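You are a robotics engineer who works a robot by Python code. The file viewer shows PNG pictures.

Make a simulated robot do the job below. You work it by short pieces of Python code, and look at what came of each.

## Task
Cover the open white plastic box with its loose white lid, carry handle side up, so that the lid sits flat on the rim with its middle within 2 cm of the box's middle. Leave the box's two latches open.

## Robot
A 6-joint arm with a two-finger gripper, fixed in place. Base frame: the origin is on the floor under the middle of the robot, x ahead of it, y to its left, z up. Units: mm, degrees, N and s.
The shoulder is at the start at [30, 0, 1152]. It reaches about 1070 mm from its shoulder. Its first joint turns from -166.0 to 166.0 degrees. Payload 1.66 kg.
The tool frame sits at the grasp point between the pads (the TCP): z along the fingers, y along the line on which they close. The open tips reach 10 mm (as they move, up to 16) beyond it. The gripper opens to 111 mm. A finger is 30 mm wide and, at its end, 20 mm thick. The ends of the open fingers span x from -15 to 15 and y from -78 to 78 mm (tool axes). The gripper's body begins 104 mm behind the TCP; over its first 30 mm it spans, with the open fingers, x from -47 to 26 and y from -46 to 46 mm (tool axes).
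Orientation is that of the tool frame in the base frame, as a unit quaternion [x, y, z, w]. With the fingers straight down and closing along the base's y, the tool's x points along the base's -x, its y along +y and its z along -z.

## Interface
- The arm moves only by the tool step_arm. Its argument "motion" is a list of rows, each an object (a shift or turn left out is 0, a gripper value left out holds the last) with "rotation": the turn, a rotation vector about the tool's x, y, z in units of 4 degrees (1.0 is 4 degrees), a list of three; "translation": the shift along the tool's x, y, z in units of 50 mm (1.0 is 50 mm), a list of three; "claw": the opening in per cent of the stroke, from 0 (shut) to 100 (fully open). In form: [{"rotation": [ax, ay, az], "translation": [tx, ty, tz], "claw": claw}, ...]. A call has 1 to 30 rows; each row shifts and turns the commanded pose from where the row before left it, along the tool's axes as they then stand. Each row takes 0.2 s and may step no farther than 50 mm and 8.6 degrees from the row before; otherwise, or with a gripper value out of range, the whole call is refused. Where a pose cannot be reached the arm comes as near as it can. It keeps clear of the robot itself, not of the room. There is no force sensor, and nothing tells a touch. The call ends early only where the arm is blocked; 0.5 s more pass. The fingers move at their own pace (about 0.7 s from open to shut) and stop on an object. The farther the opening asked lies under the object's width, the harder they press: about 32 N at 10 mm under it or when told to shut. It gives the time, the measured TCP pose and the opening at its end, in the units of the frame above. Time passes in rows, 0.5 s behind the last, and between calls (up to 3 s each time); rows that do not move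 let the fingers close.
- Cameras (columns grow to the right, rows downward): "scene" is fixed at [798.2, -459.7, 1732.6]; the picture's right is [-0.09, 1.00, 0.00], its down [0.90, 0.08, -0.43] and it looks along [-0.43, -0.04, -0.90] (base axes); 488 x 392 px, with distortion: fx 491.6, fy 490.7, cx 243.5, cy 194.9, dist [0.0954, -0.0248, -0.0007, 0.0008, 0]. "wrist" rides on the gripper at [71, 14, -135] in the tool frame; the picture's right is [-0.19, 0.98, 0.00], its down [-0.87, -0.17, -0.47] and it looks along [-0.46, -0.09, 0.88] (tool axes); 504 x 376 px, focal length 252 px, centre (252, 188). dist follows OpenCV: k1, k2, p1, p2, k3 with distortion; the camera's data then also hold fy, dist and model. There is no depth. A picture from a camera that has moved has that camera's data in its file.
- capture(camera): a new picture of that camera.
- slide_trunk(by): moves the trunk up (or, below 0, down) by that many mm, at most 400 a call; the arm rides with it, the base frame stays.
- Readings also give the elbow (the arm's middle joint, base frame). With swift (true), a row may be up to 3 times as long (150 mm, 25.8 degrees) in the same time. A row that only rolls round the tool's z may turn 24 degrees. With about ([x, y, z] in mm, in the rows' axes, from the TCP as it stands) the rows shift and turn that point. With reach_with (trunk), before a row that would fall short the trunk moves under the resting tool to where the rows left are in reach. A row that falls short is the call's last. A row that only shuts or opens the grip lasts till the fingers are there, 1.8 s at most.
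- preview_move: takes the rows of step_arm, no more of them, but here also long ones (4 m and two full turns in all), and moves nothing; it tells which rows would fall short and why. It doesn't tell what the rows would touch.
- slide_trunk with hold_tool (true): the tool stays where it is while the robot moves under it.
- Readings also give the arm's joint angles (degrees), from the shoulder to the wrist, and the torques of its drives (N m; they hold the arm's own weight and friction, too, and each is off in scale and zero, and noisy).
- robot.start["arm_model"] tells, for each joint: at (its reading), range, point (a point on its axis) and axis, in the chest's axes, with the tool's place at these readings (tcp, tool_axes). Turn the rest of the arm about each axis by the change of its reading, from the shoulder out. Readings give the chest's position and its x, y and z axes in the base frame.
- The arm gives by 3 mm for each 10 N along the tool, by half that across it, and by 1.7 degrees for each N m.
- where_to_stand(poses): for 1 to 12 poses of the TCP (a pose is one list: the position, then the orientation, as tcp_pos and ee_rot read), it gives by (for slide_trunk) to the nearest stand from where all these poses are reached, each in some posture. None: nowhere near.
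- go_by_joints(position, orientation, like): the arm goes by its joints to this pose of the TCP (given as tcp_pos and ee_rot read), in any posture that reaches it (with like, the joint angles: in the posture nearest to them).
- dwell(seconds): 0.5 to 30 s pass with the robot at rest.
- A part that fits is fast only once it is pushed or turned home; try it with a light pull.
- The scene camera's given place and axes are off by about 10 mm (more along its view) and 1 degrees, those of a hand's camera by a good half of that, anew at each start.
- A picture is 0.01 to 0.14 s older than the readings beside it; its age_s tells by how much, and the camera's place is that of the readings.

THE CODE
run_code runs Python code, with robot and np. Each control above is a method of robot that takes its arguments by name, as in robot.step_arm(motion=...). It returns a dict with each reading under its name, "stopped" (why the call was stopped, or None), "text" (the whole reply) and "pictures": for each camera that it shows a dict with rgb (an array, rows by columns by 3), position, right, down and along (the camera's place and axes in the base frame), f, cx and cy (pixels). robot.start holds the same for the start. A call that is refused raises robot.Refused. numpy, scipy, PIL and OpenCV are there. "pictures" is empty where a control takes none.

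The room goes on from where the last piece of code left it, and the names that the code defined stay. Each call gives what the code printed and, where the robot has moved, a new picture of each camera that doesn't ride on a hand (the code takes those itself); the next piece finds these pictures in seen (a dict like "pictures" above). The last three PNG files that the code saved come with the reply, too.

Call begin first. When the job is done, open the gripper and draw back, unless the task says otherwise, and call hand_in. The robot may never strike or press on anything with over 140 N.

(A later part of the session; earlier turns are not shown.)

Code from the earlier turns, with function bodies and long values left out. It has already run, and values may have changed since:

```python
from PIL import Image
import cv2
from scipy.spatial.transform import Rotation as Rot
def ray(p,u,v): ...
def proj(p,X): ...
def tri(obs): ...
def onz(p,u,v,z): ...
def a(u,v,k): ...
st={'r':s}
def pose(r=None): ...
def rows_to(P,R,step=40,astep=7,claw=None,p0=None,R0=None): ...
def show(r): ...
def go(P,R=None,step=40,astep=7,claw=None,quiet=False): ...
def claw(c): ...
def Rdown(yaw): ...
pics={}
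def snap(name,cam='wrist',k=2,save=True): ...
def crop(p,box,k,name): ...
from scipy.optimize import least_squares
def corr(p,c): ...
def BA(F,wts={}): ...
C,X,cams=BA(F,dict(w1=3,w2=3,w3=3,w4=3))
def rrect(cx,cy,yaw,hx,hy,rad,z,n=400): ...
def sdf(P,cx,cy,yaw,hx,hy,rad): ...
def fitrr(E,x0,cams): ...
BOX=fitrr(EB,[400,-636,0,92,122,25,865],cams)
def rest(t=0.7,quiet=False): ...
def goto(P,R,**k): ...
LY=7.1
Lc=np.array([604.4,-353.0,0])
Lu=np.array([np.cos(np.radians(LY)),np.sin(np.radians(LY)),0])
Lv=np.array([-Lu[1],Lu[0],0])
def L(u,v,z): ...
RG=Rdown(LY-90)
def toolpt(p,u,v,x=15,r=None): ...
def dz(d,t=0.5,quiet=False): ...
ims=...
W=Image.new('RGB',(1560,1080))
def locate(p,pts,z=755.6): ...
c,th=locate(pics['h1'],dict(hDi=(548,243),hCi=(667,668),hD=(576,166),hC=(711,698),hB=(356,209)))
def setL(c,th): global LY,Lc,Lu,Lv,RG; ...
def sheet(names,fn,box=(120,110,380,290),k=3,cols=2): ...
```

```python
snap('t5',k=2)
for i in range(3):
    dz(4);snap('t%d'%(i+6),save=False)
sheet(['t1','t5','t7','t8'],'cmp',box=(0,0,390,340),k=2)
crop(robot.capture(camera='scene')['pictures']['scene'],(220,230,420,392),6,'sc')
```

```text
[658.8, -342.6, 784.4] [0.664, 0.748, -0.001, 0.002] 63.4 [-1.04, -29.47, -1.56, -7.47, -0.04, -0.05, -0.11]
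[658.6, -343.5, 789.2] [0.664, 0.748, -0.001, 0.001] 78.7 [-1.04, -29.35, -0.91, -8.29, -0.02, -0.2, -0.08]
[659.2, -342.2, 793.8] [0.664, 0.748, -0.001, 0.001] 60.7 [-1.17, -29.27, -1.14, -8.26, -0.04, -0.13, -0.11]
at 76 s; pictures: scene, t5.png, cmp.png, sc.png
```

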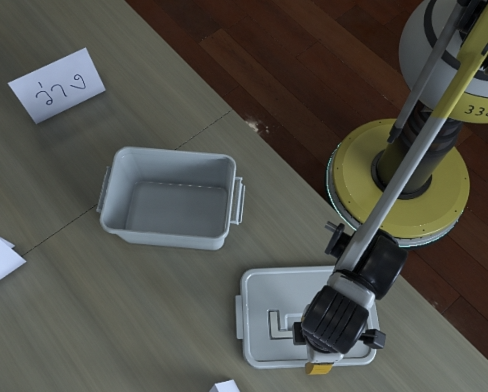

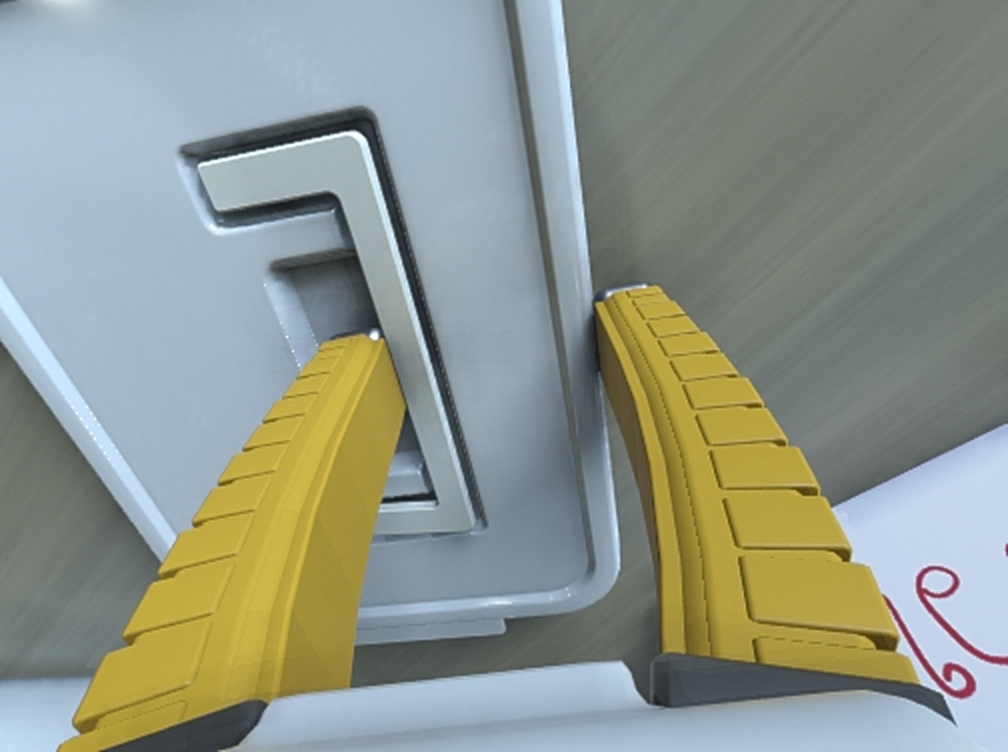

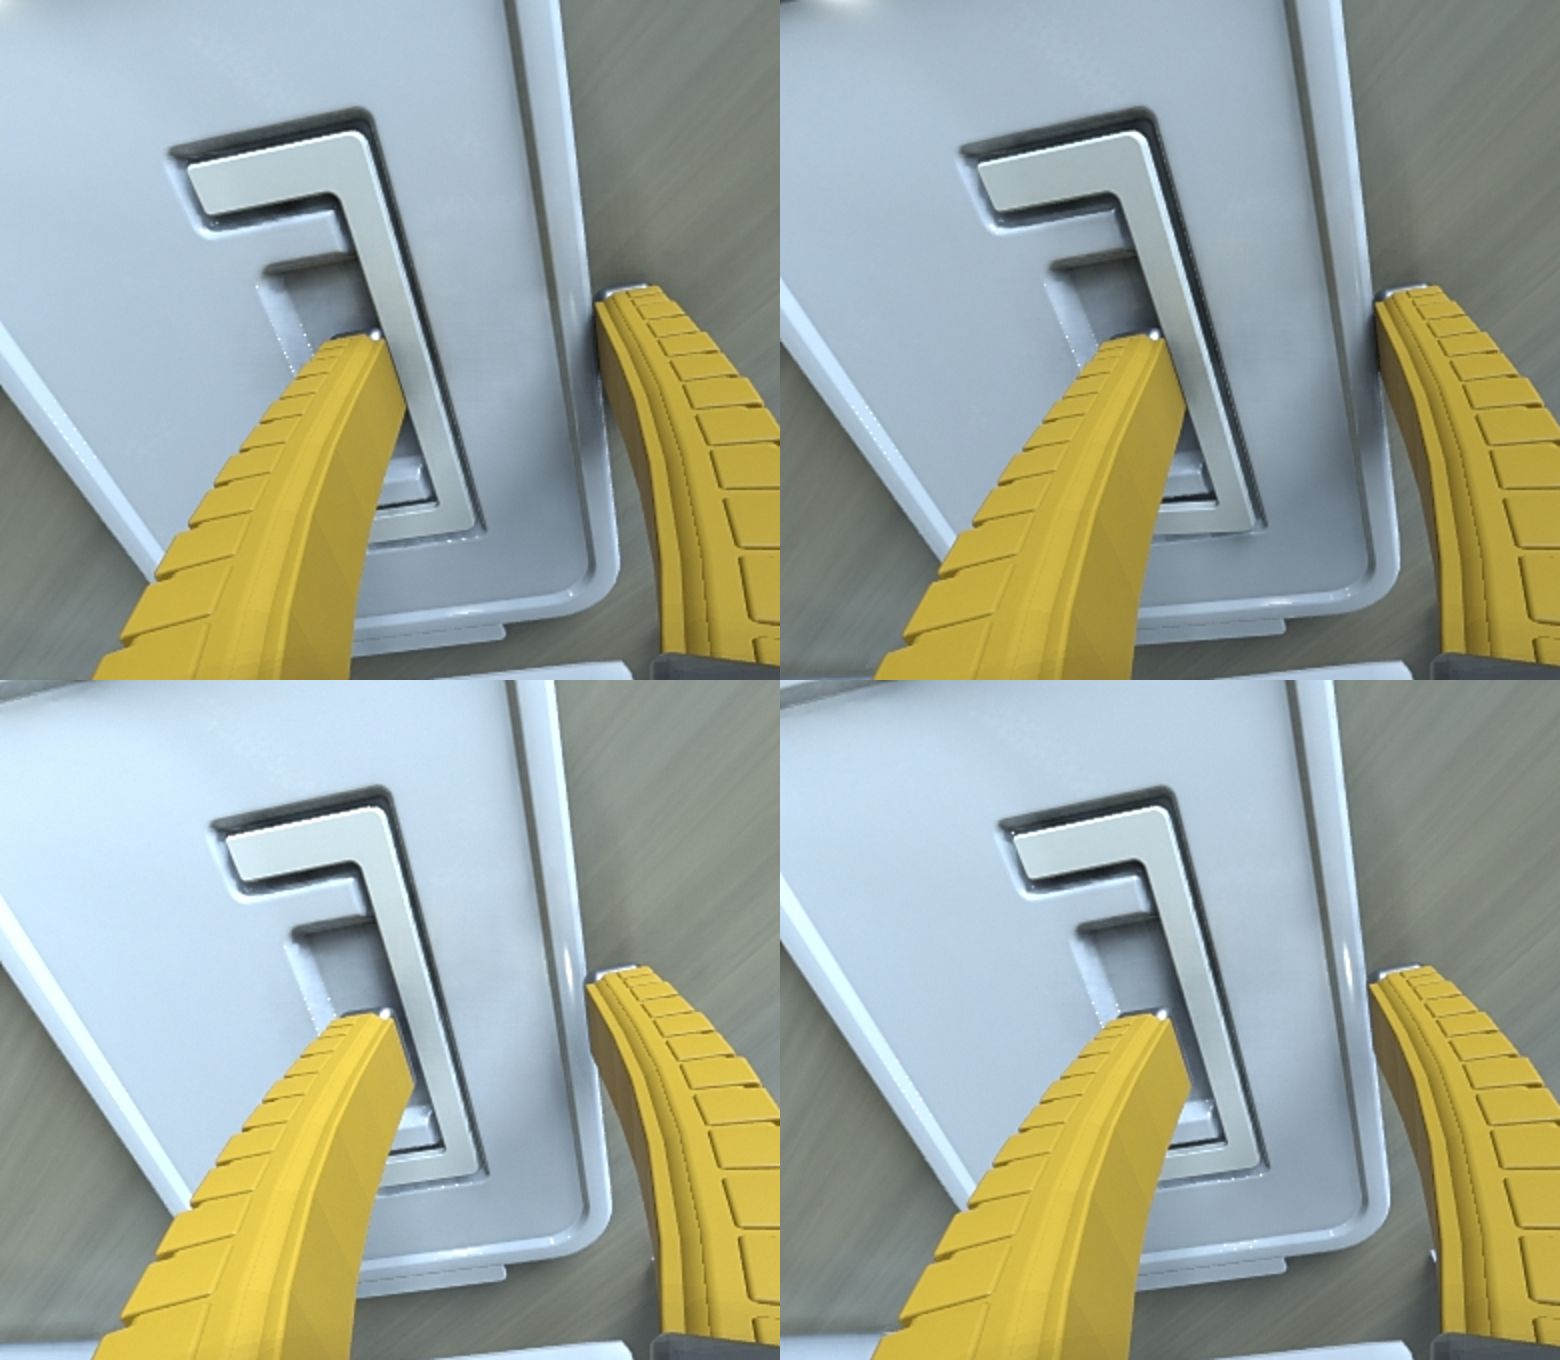

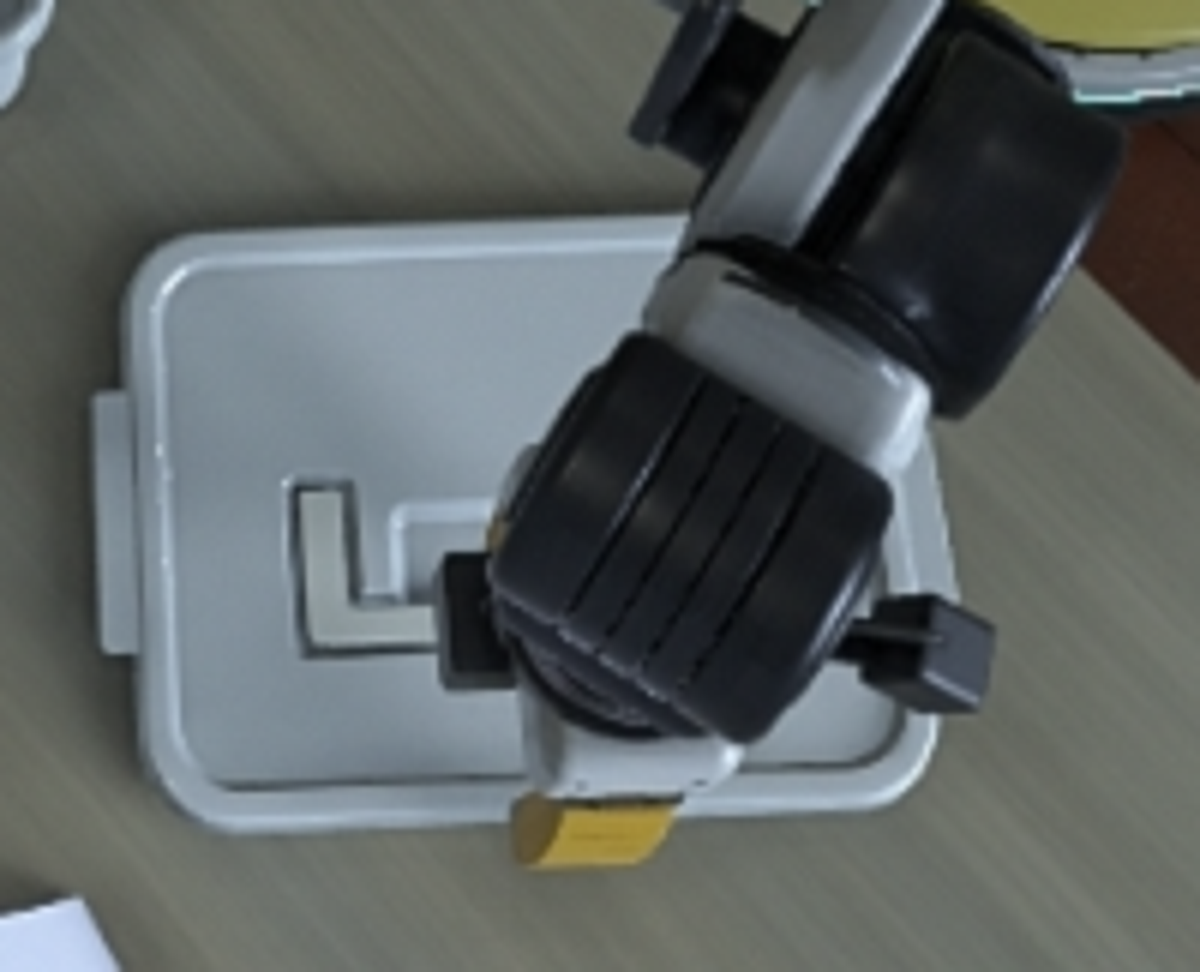

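```python
sheet(['t1','t3','t5','t6'],'cmp',box=(150,120,330,230),k=4)
sheet(['t1','t3','t5','t6'],'cmp2',box=(0,30,260,300),k=3)
```

```text
at 76 s; pictures: cmp.png, cmp2.png
```

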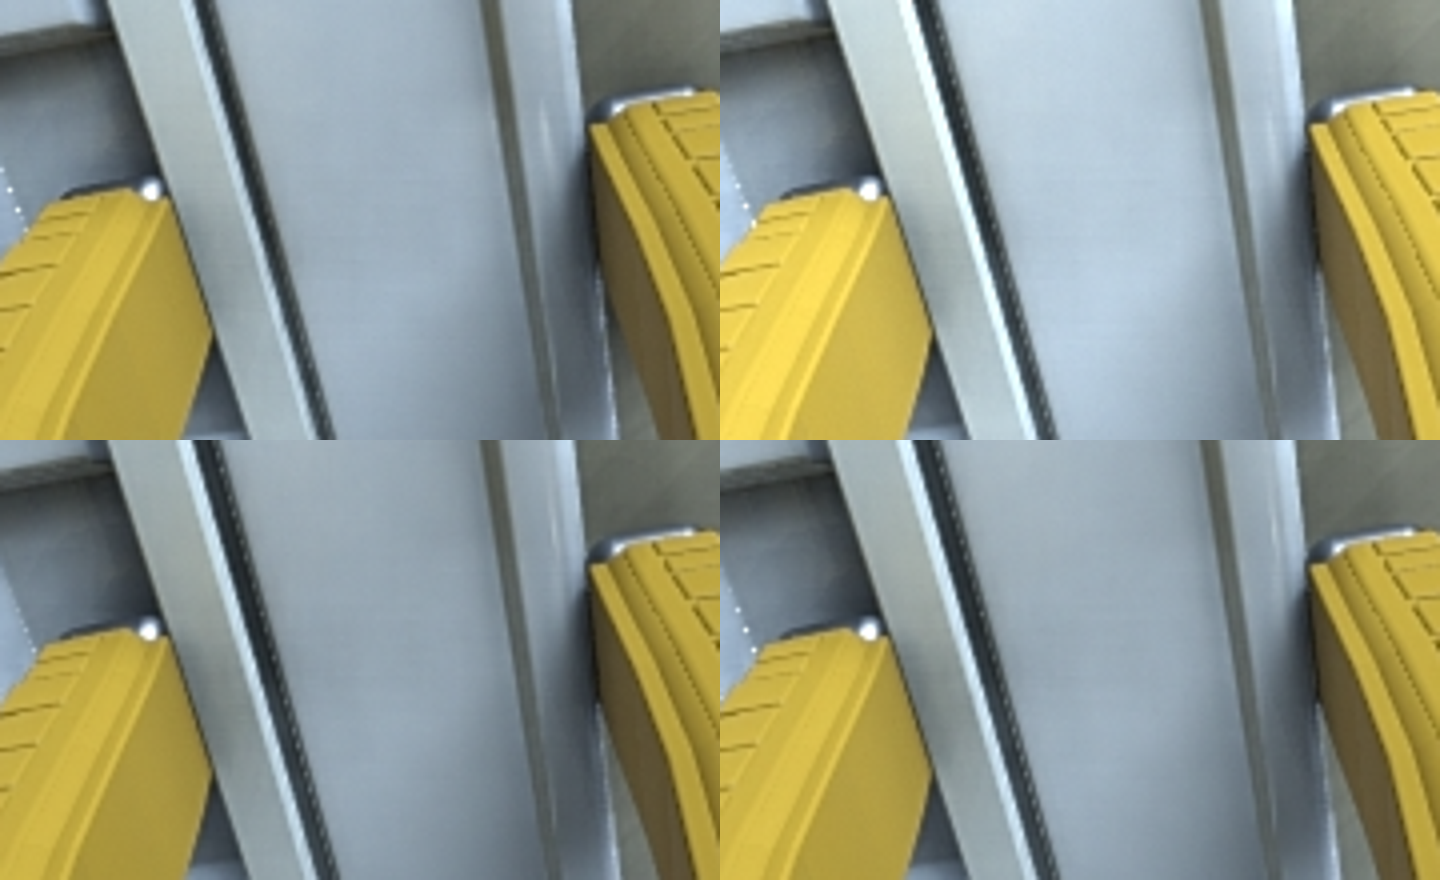

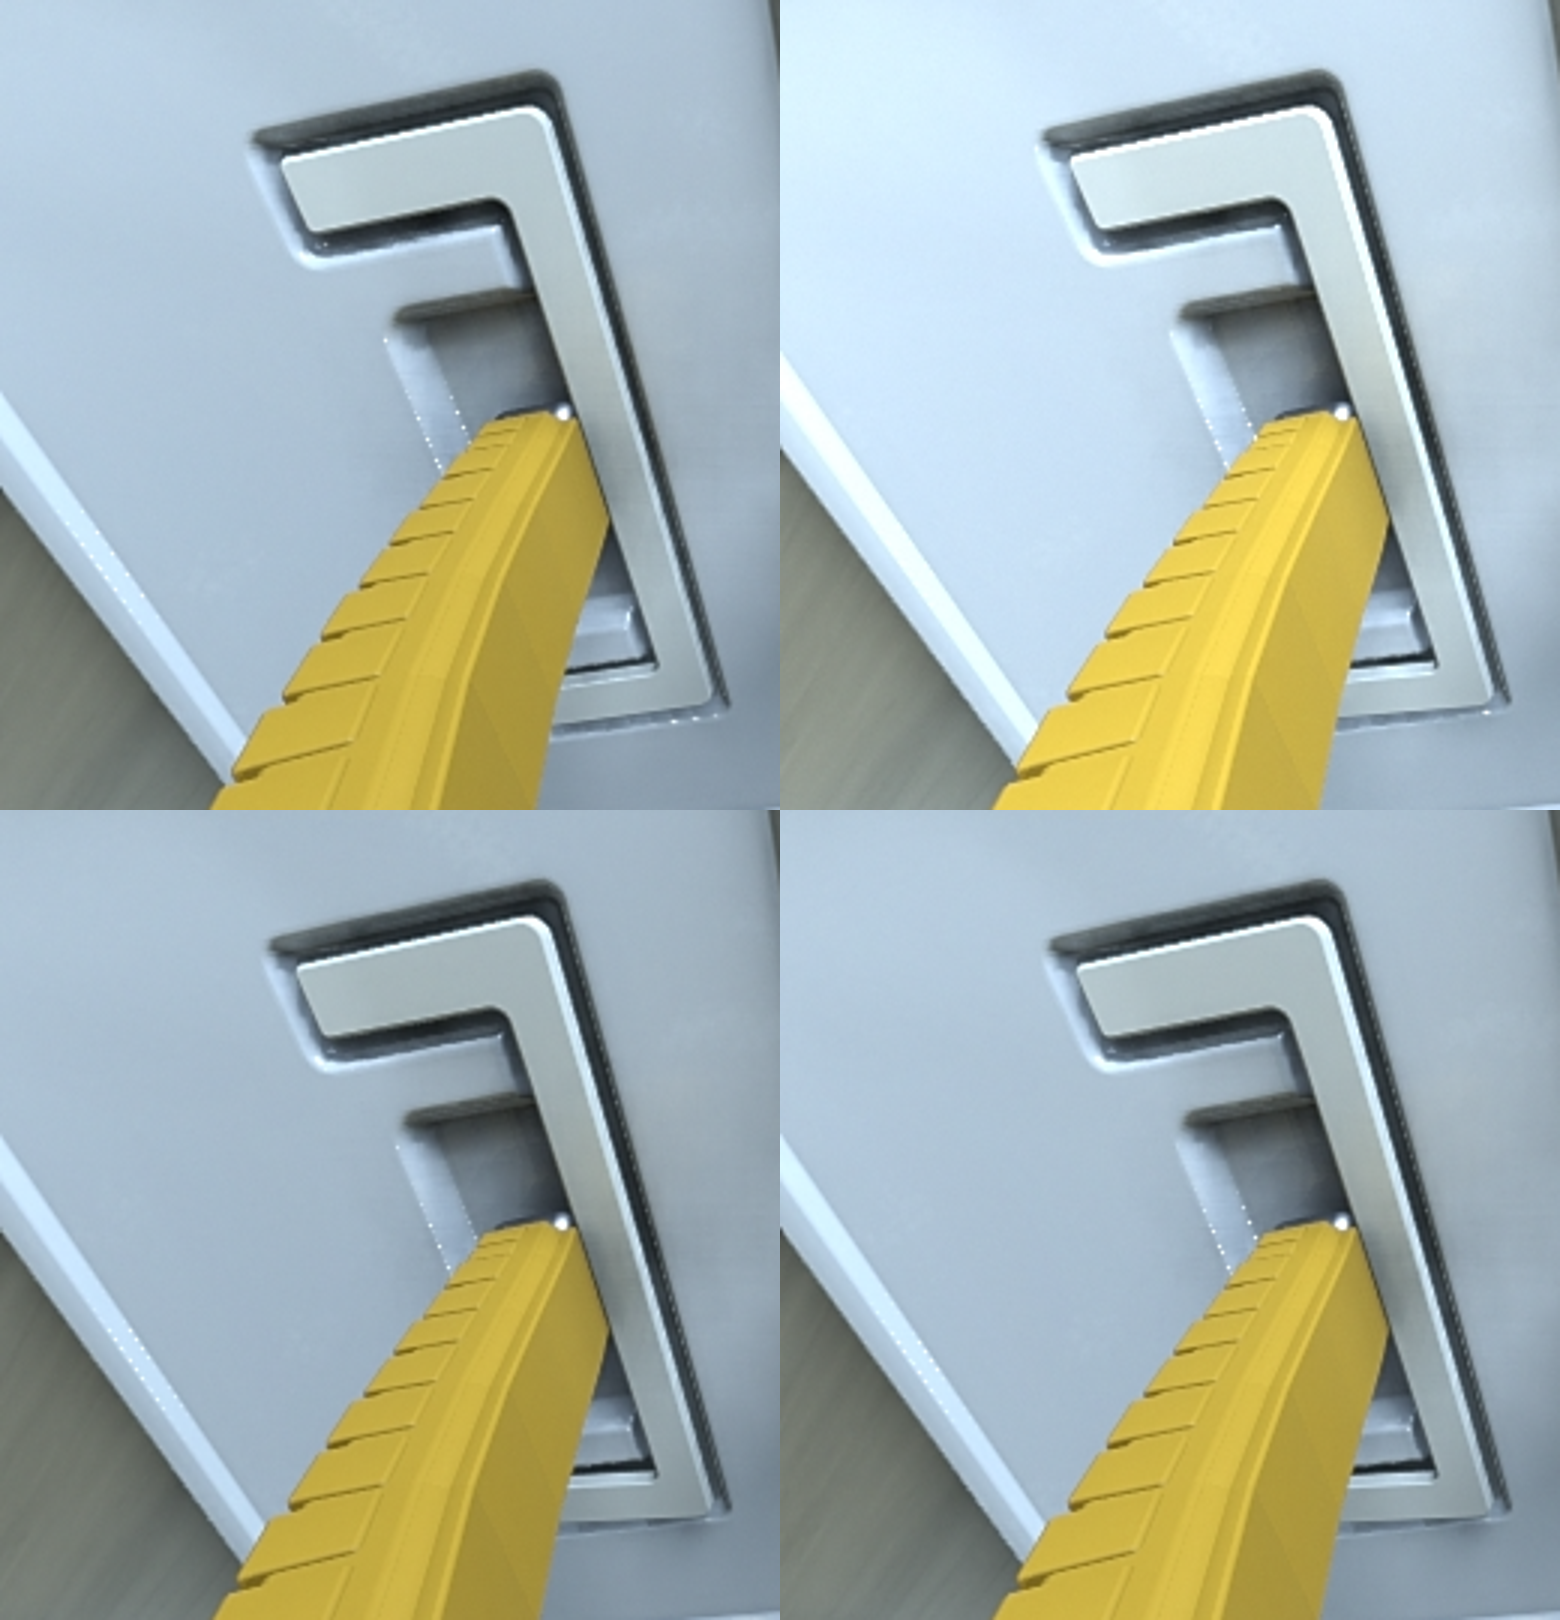

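```python
r=claw(66);print(r['text']);rest(quiet=True)
go(L(63.5,0,800),RG,step=15,quiet=True);rest()
snap('h2',k=3)
```

```text
t 76.6 pos [659.2, -342.2, 793.8] rot [0.664, 0.748, -0.001, 0.001] w 73.0 stopped None 
  q [28.5, 71.6, 0.0, 131.1, -0.2, 89.9, 54.6] tau [-1.21, -29.55, -1.25, -8.28, 0.0, -0.14, -0.1]
time: 76.6
tcp_pos: [659.2, -342.2, 793.8]
ee_rot: [0.664, 0.748, -0.001, 0.001]
width: 73.0
joint angles: [28.5, 71.6, 0.0, 131.1, -0.2, 89.9, 54.6]
joint torques: [-1.21, -29.55, -1.25, -8.28, 0.0, -0.14, -0.1]
elbow: [341.6, -171.8, 1270.6]
joints allow a turn about the tool's z of: [110.0, -220.0]
trunk travel left (down, up): [-150.0, 440.0]
chest position: [0.1, -0.3, 1152.5]
chest axes: [[1.0, 0.0, 0.0], [0.0, 1.0, 0.0], [0.0, 0.0, 1.0]]
t 78.7 pos [657.7, -345.1, 801.6] rot [0.664, 0.748, -0.001, 0.001] w 73.0 stopped None 
  q [28.7, 70.9, 0.0, 130.5, -0.2, 89.9, 54.5] tau [-0.96, -29.6, -1.37, -8.28, -0.02, -0.08, -0.05]
at 79 s; pictures: scene, h2.png
```

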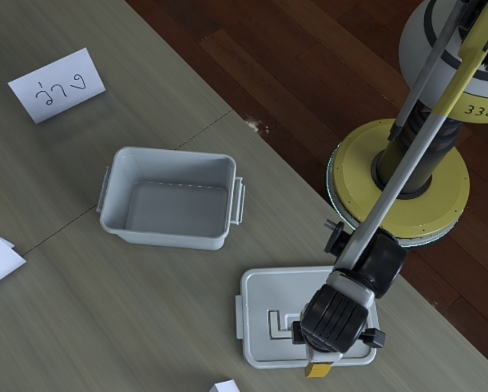

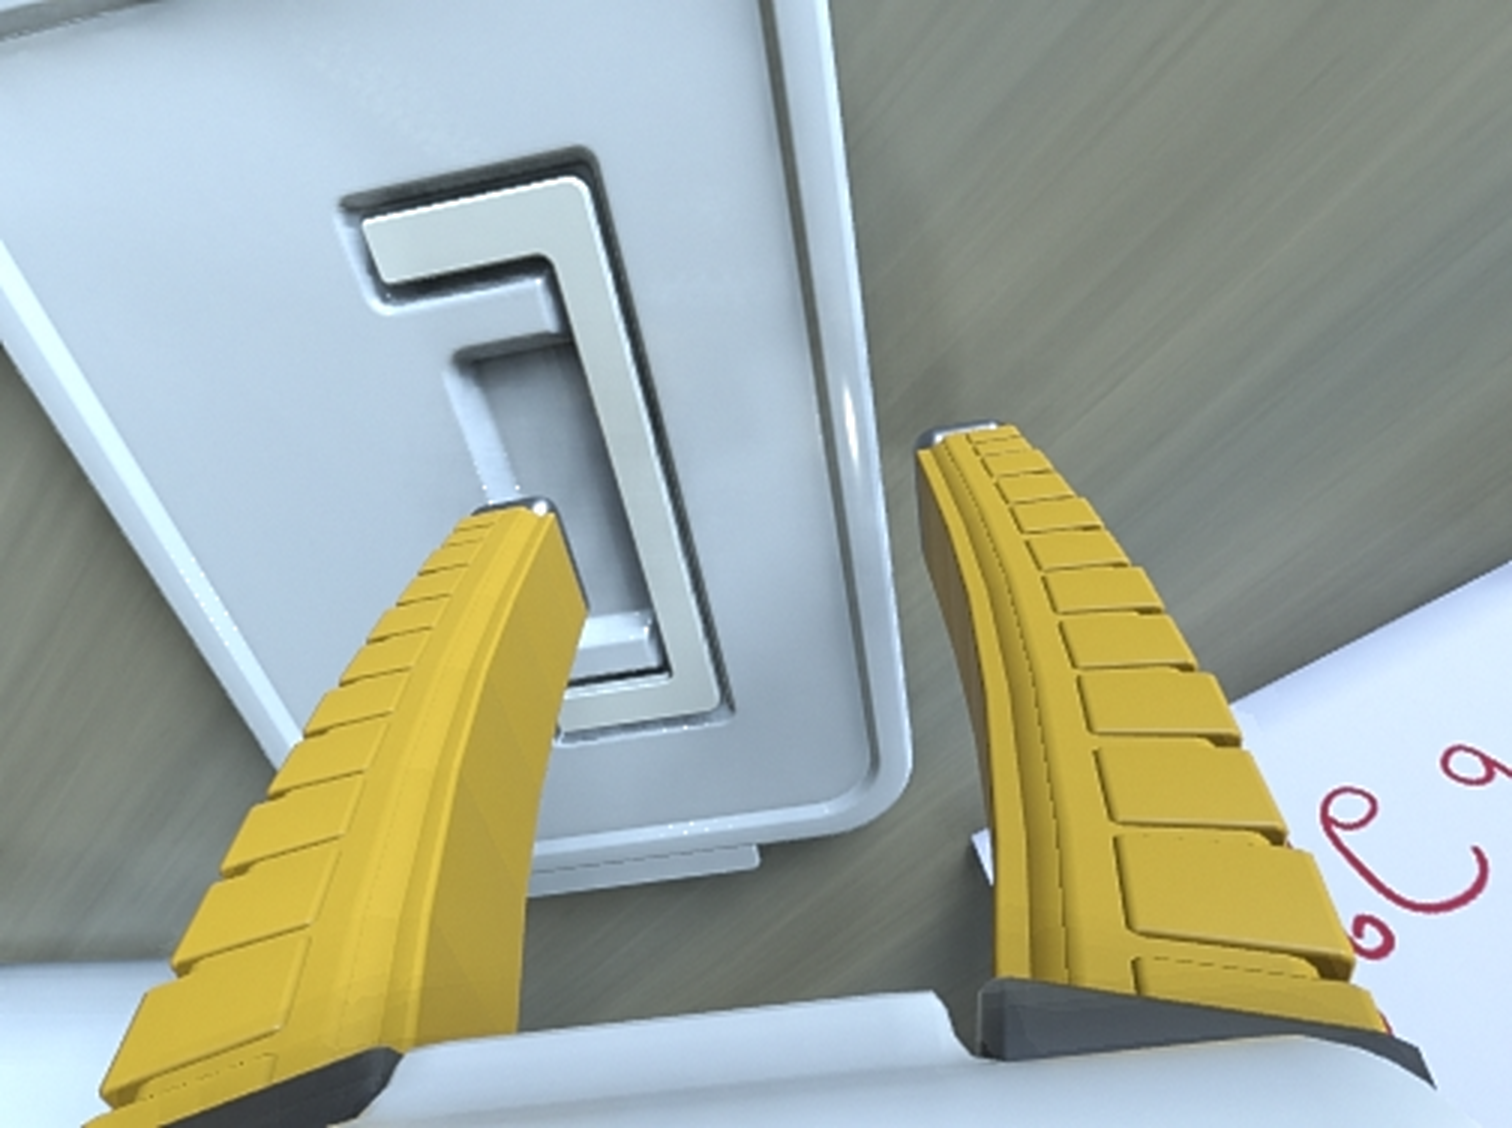

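```python
c,th=locate(pics['h2'],dict(hDi=(554,254),hCi=(673,674),hD=(583,176),hC=(718,703),hB=(362,221)));print(c,th)
setL(c,th)
go(L(64.5,0,775),RG,step=15,quiet=True);rest()
go(L(64.5,0,768),RG,step=15,quiet=True);rest()
claw(53);rest();snap('u0',save=False)
log=[]
def lift(d,n=1,cl=None):
    P,R=pose()
    row={'translation':(R.inv().apply([0,0,d/n])/50).tolist()}
    if cl is not None: row['claw']=cl
    r=robot.step_arm(motion=[row]*n);st['r']=r
    return r
lost=False
for i in range(8):
    r=lift(3,2,53);print(i,r['time'],r['tcp_pos'],r['width'],r['stopped'])
    for j in range(4):
        nm='u%d_%d'%(i,j);snap(nm,save=False);log.append(nm)
    r2=rest(0.5,quiet=True);print('   ',r2['time'],r2['tcp_pos'],r2['width'])
    if abs(r2['width']-62.5)>2.5 or abs(r['width']-62.5)>2.5: lost=True;break
sheet(log[-8:],'cmp',box=(60,60,380,300),k=1,cols=4)
snap('u_end',k=2);
```

```text
[ 595.18181925 -350.67887492] 6.728325554882115
t 80.1 pos [659.9, -343.0, 773.9] rot [0.664, 0.748, 0.001, -0.002] w 73.0 stopped None 
  q [28.5, 74.3, 0.0, 131.9, 0.2, 90.2, 54.6] tau [-1.3, -29.03, -1.13, -7.95, -0.07, -0.19, -0.09]
t 81.4 pos [658.6, -343.6, 768.4] rot [0.663, 0.748, -0.003, 0.0] w 73.0 stopped None 
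  q [28.5, 74.7, 0.0, 132.5, -0.3, 90.1, 54.6] tau [-1.15, -29.35, -1.34, -7.33, 0.05, 0.01, -0.12]
t 82.4 pos [658.4, -343.4, 769.1] rot [0.663, 0.749, -0.003, -0.001] w 62.9 stopped None 
  q [28.4, 74.7, 0.0, 132.4, -0.4, 90.2, 54.6] tau [-1.8, -27.52, -1.18, -6.94, 0.06, -0.48, -0.05]
t 83.1 pos [658.4, -343.4, 769.1] rot [0.663, 0.748, -0.004, -0.002] w 62.9 stopped None 
  q [28.4, 74.7, 0.0, 132.4, -0.4, 90.2, 54.7] tau [-1.76, -27.79, -0.92, -7.42, 0.28, -0.69, -0.13]
0 83.8 [660.1, -341.9, 770.0] 62.4 None
    84.3 [660.0, -342.0, 770.0] 62.4
1 84.9 [659.1, -342.1, 773.2] 62.4 None
    85.4 [659.1, -342.2, 773.1] 62.4
2 86.1 [659.1, -342.1, 774.7] 62.4 None
    86.6 [659.1, -342.1, 774.8] 62.4
3 87.4 [658.5, -343.2, 778.8] 62.4 None
    87.9 [658.4, -343.2, 778.5] 62.4
4 88.6 [659.4, -343.0, 781.2] 62.4 None
    89.1 [659.4, -342.9, 781.2] 62.4
5 89.8 [658.8, -343.1, 784.5] 62.4 None
    90.3 [658.9, -343.3, 784.4] 62.4
6 90.9 [659.1, -343.0, 787.4] 62.4 None
    91.4 [659.1, -342.9, 787.4] 62.4
7 92.1 [659.7, -342.9, 790.0] 62.4 None
    92.6 [659.7, -343.0, 790.0] 62.4
at 93 s; pictures: scene, cmp.png, u_end.png
```

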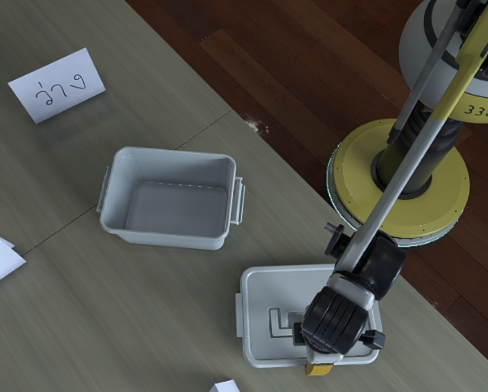

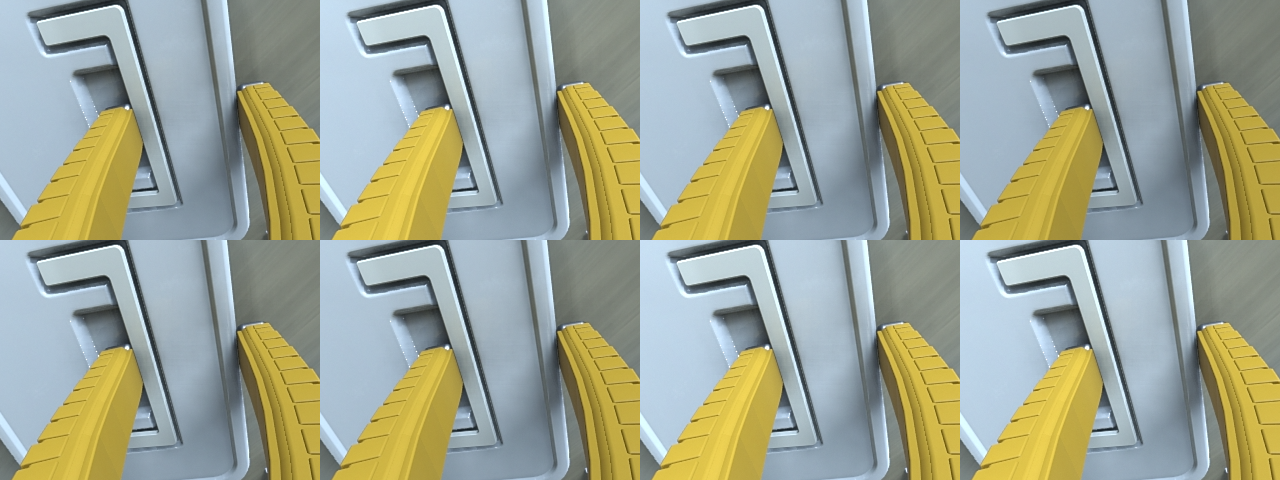

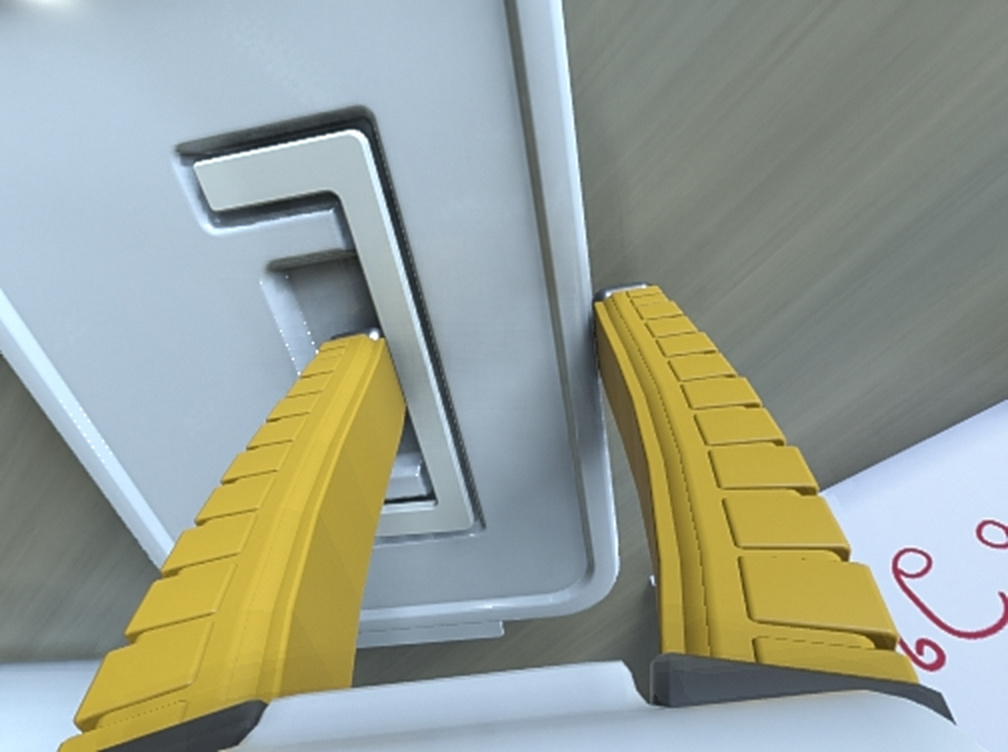

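```python
CL=53
def rel(ds):
    P,R=pose()
    rows=[{'translation':(R.inv().apply(np.array(d,float))/50).tolist(),'claw':CL} for d in ds]
    r=robot.step_arm(motion=rows);st['r']=r;print(r['time'],r['tcp_pos'],r['ee_rot'],r['width'],r['stopped']);return r
rest(6)
rel([[0,0,-3],[0,0,-3],[0,0,0],[0,0,5],[0,0,5],[0,0,0]])
snap('v1',save=False)
rel([[-4,0,0],[-8,0,0],[-4,0,0],[0,0,0],[4,0,0],[8,0,0],[4,0,0]])
snap('v2',save=False)
rel([[0,4,0],[0,8,0],[0,4,0],[0,0,0],[0,-4,0],[0,-8,0],[0,-4,0]])
rest(3)
snap('v3',save=False)
sheet(['u_end','v1','v2','v3'],'cmp',box=(0,0,390,340),k=2)
```

```text
t 98.6 pos [659.7, -343.0, 790.0] rot [0.663, 0.749, -0.001, 0.002] w 62.4 stopped None 
  q [28.5, 72.0, 0.0, 131.3, -0.2, 89.8, 54.6] tau [-1.38, -29.65, -1.59, -8.22, -0.03, 0.02, -0.12]
100.0 [659.5, -342.9, 795.2] [0.663, 0.749, -0.001, 0.002] 62.4 None
101.9 [659.9, -343.4, 794.9] [0.663, 0.749, -0.001, 0.002] 62.4 None
103.8 [659.7, -343.4, 795.4] [0.663, 0.749, -0.001, 0.002] 62.4 None
t 106.8 pos [659.7, -343.5, 795.2] rot [0.663, 0.749, -0.001, 0.002] w 62.4 stopped None 
  q [28.5, 71.5, 0.0, 131.0, -0.2, 89.8, 54.6] tau [-1.12, -29.79, -1.51, -8.83, -0.05, -0.05, -0.15]
at 107 s; pictures: scene, cmp.png
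```

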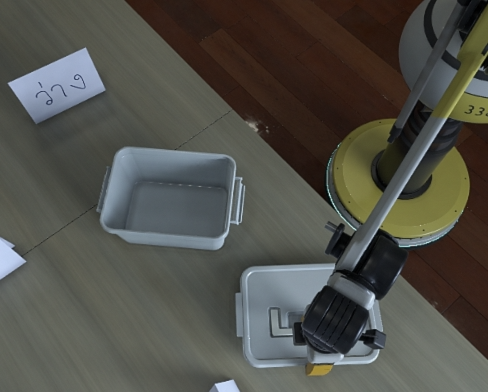

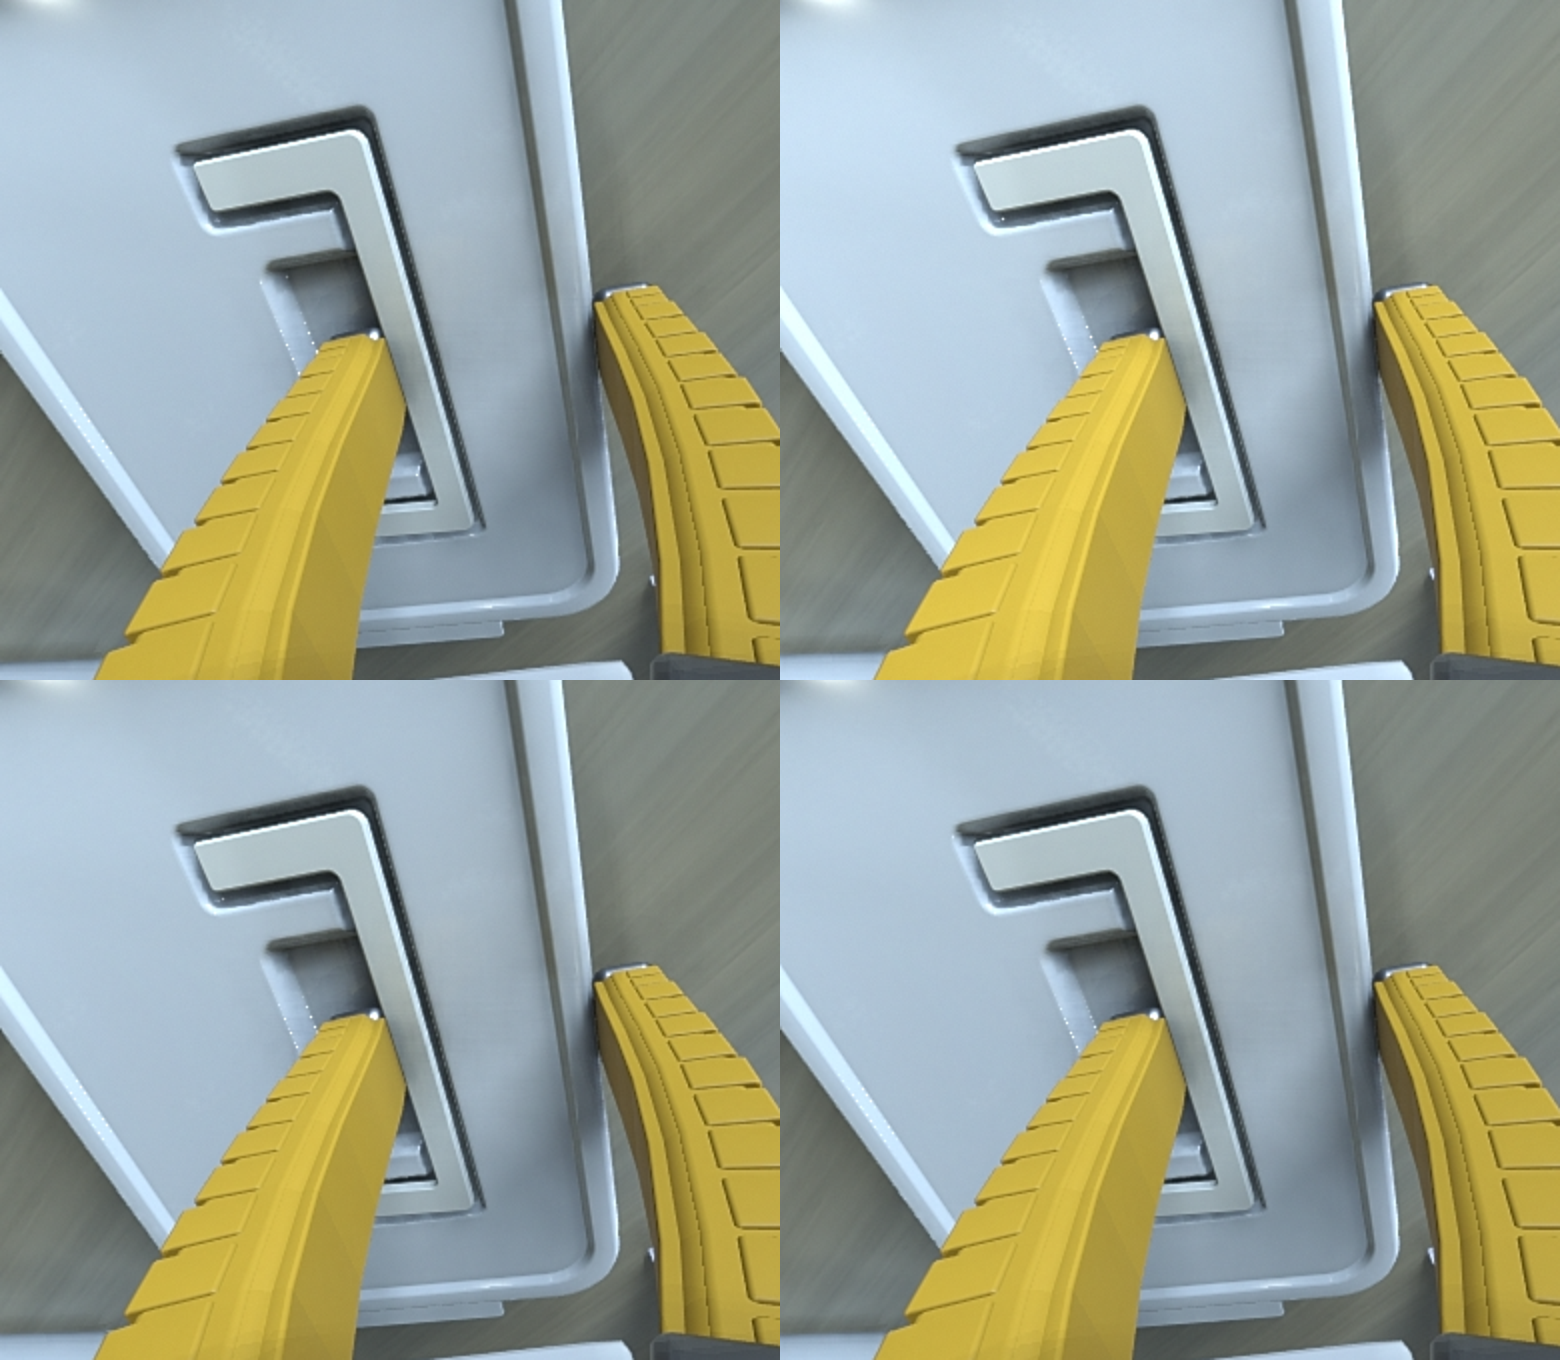

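```python
from scipy.ndimage import map_coordinates,gaussian_filter
def dense(hx,hy,rad,step=6):
    P=rrect(0,0,0,hx,hy,rad,0);d=np.r_[0,np.cumsum(np.linalg.norm(np.diff(P,axis=0),axis=1))]
    t=np.arange(0,d[-1],step);Q=np.c_[np.interp(t,d,P[:,0]),np.interp(t,d,P[:,1]),0*t]
    T=np.roll(Q,-1,0)-np.roll(Q,1,0);N=np.c_[T[:,1],-T[:,0],0*t];N/=np.linalg.norm(N,axis=1)[:,None]
    return Q,N
def draw(p,curves,fn,k=3,box=None):
    im=np.array(Image.fromarray(p['rgb']).resize((p['rgb'].shape[1]*k,p['rgb'].shape[0]*k),Image.BICUBIC))
    for P,col in curves:
        for u,v in proj(p,P):
            if abs(u)<2000 and abs(v)<2000: cv2.circle(im,(int(round((u+.5)*k-.5)),int(round((v+.5)*k-.5))),2,col,-1)
    I=Image.fromarray(im)
    if box: I=I.crop([b*k for b in box])
    I.save(fn+'.png')
Q,N=dense(96.3,127.3,29.5)
feat=np.array([[-6.8,71.4,-2.4],[-6.8,57.6,-2.4],[42,-138.2,0],[31.2,57.6,-2.4],[31.2,-57.6,-2.4]])
draw(corr(pics['u0'],C),[(Rot.from_euler('z',LY,degrees=True).apply(np.r_[Q,feat])+Lc+[0,0,758],(255,0,0))],'o1')
snap('v3',k=3);
```

```text
at 107 s; pictures: o1.png, v3.png
```

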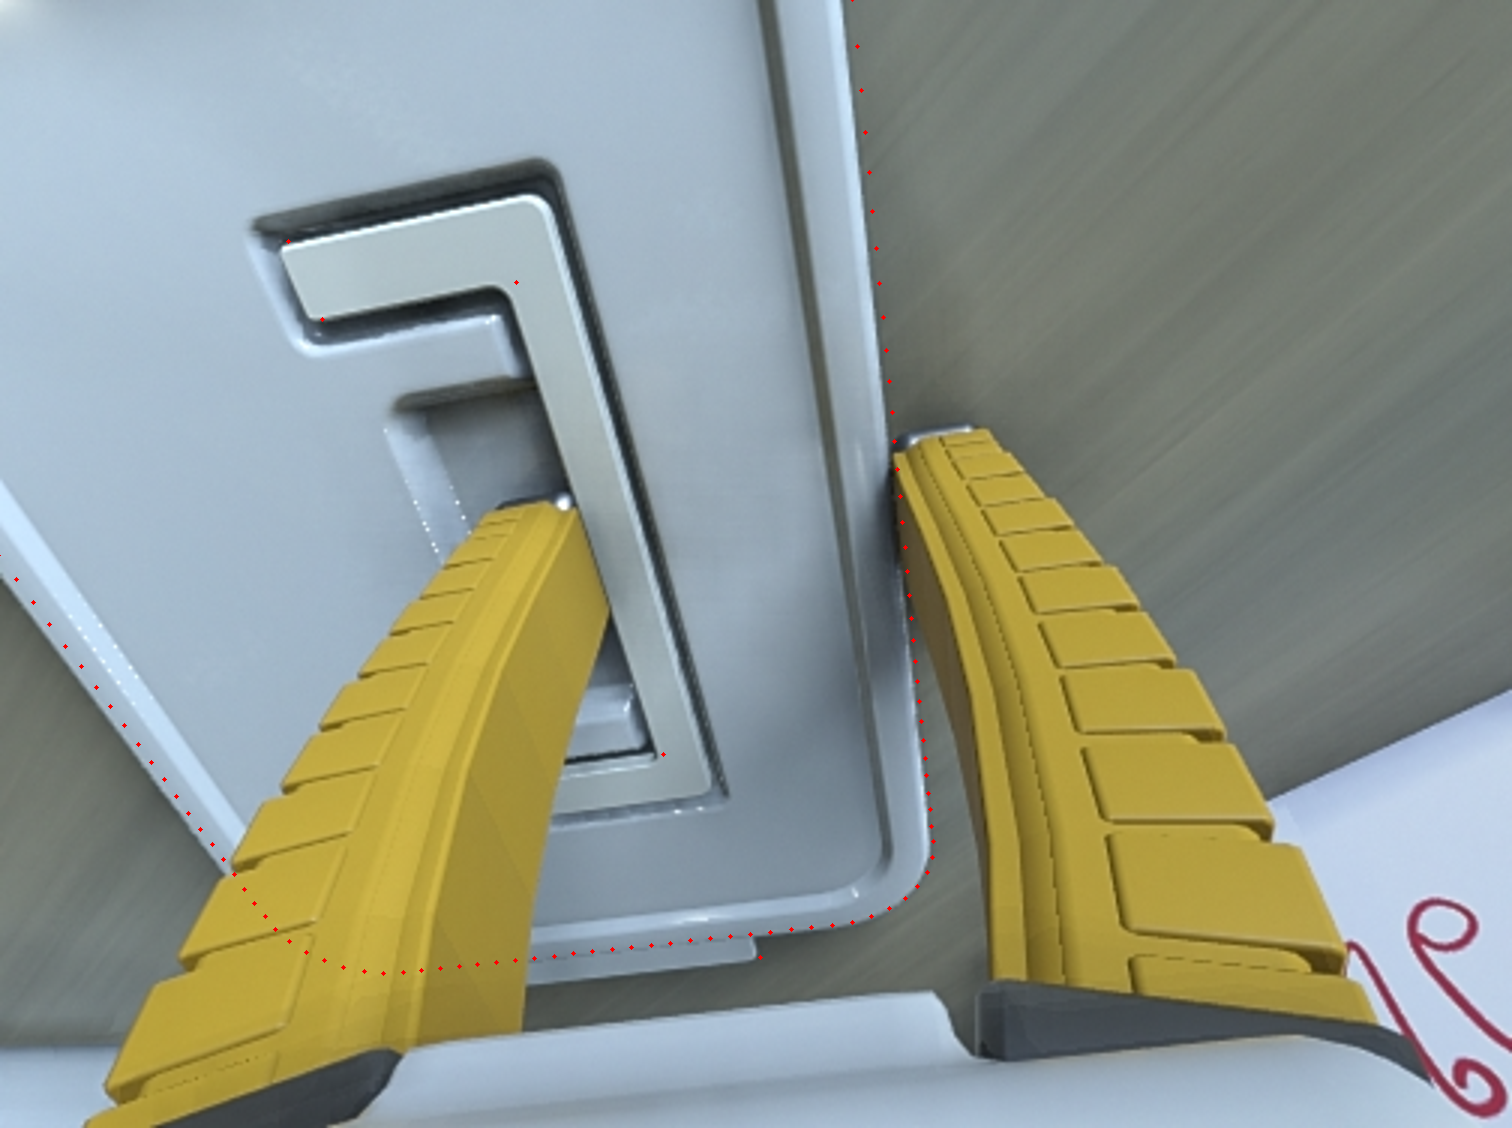

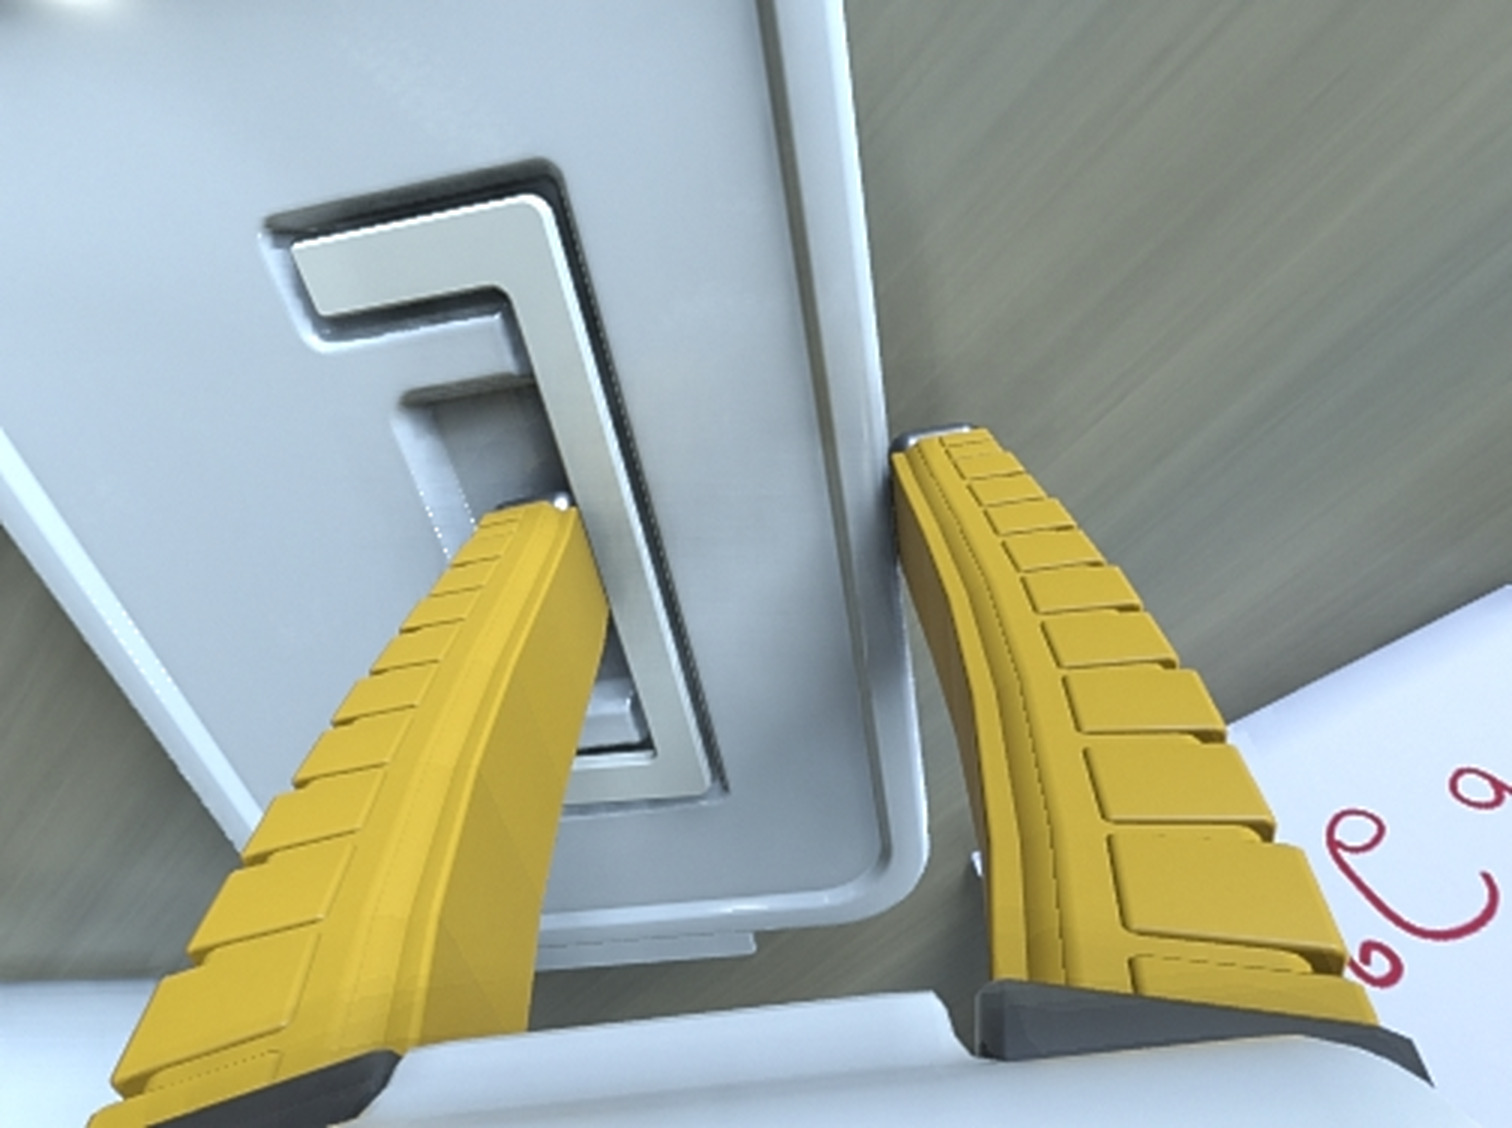

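```python
def toolcam(p,r):
    P,R=pose(r);q=corr(p,C)
    q['position']=R.inv().apply(q['position']-P)
    for k in ['right','down','along']: q[k]=R.inv().apply(q[k])
    return q
TC=toolcam(pics['v3'],st['r'])
print({k:TC[k].round(3) for k in ['position','right','down','along']})
def edges(p,cam,Pw,Nw,w=5):
    rgb=p['rgb'].astype(float);g=gaussian_filter(rgb[...,2],0.6);yel=(rgb[...,0]-rgb[...,2])>35
    yel=cv2.dilate(yel.astype(np.uint8),np.ones((11,11)))>0
    uv=proj(cam,Pw);n=proj(cam,Pw+Nw)-uv;n/=np.linalg.norm(n,axis=1)[:,None];out=[]
    t=np.arange(-w,w+.01,.1)
    for i in range(len(uv)):
        u,v=uv[i]
        if not(3<u<500 and 3<v<330) or yel[int(v),int(u)]: continue
        prof=map_coordinates(g,[v+t*n[i,1],u+t*n[i,0]],order=3,mode='nearest');d=np.gradient(prof,.1)
        j=d.argmin()
        if d[j]<-15 and 0<j<len(t)-1: out.append((i,uv[i]+t[j]*n[i],n[i]))
    return out
R0l=Rot.from_matrix(np.array([[0,1,0],[1,0,0],[0,0,-1]]).T)  # lid axes in tool frame
def lidT(x): return x[:3],R0l*Rot.from_rotvec(np.radians(x[3:6]))
def fitlid(p,x0,pts):
    x=np.array(x0,float)
    ok=~((np.abs(Q[:,0])<46)&(np.abs(Q[:,1])>120))
    for it in range(3):
        t,R=lidT(x);E=edges(p,TC,R.apply(Q[ok])+t,R.apply(N[ok]),w=[7,4,3][it])
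        def res(x):
            t,R=lidT(x);uv=proj(TC,R.apply(Q[ok])+t)
            o=[(uv[i]-e)@n for i,e,n in E]
            for P,q in pts: o+=list((proj(TC,R.apply(P)+t)[0]-a(*q,3)))
            return np.array(o)
        o=least_squares(res,x,loss='soft_l1',f_scale=.5);x=o.x
    print(x.round(2),len(E),np.std(o.fun).round(2));return x
xu=fitlid(pics['u0'],[0,-63,11,0,0,0],[([-6.8,71.4,-2.4],(279,247)),([42,-138.2,0],(757,958))])
xv=fitlid(pics['v3'],[0,-63,15,0,-2,0],[([-6.8,71.4,-2.4],(291,243)),([42,-138.2,0],(753,951))])
t,R=lidT(xv);tc=dict(TC);tc['rgb']=pics['v3']['rgb'];draw(tc,[(R.apply(np.r_[Q,feat])+t,(255,0,0))],'o1')
RB=Rdown(BOX[2]-90)
for P in ([659,-343,930],[466,-637,930],[466,-637,880]):
    pv=robot.preview_move(motion=[{'translation':(pose()[1].inv().apply(np.array(P)-pose()[0])/50).tolist()}]);print(pv['text'])
```

```text
{'position': array([  68.524,   15.124, -132.352]), 'right': array([-0.178,  0.984,  0.   ]), 'down': array([-0.868, -0.157, -0.47 ]), 'along': array([-0.463, -0.084,  0.882])}
[ -0.98 -64.55  11.75   0.26  -0.09   0.08] 48 0.16
[-6.800e-01 -6.437e+01  1.503e+01  2.600e-01 -2.190e+00  2.000e-02] 50 0.28
every row is in reach
every row is in reach
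every row is in reach
at 107 s; pictures: scene, o1.png
```

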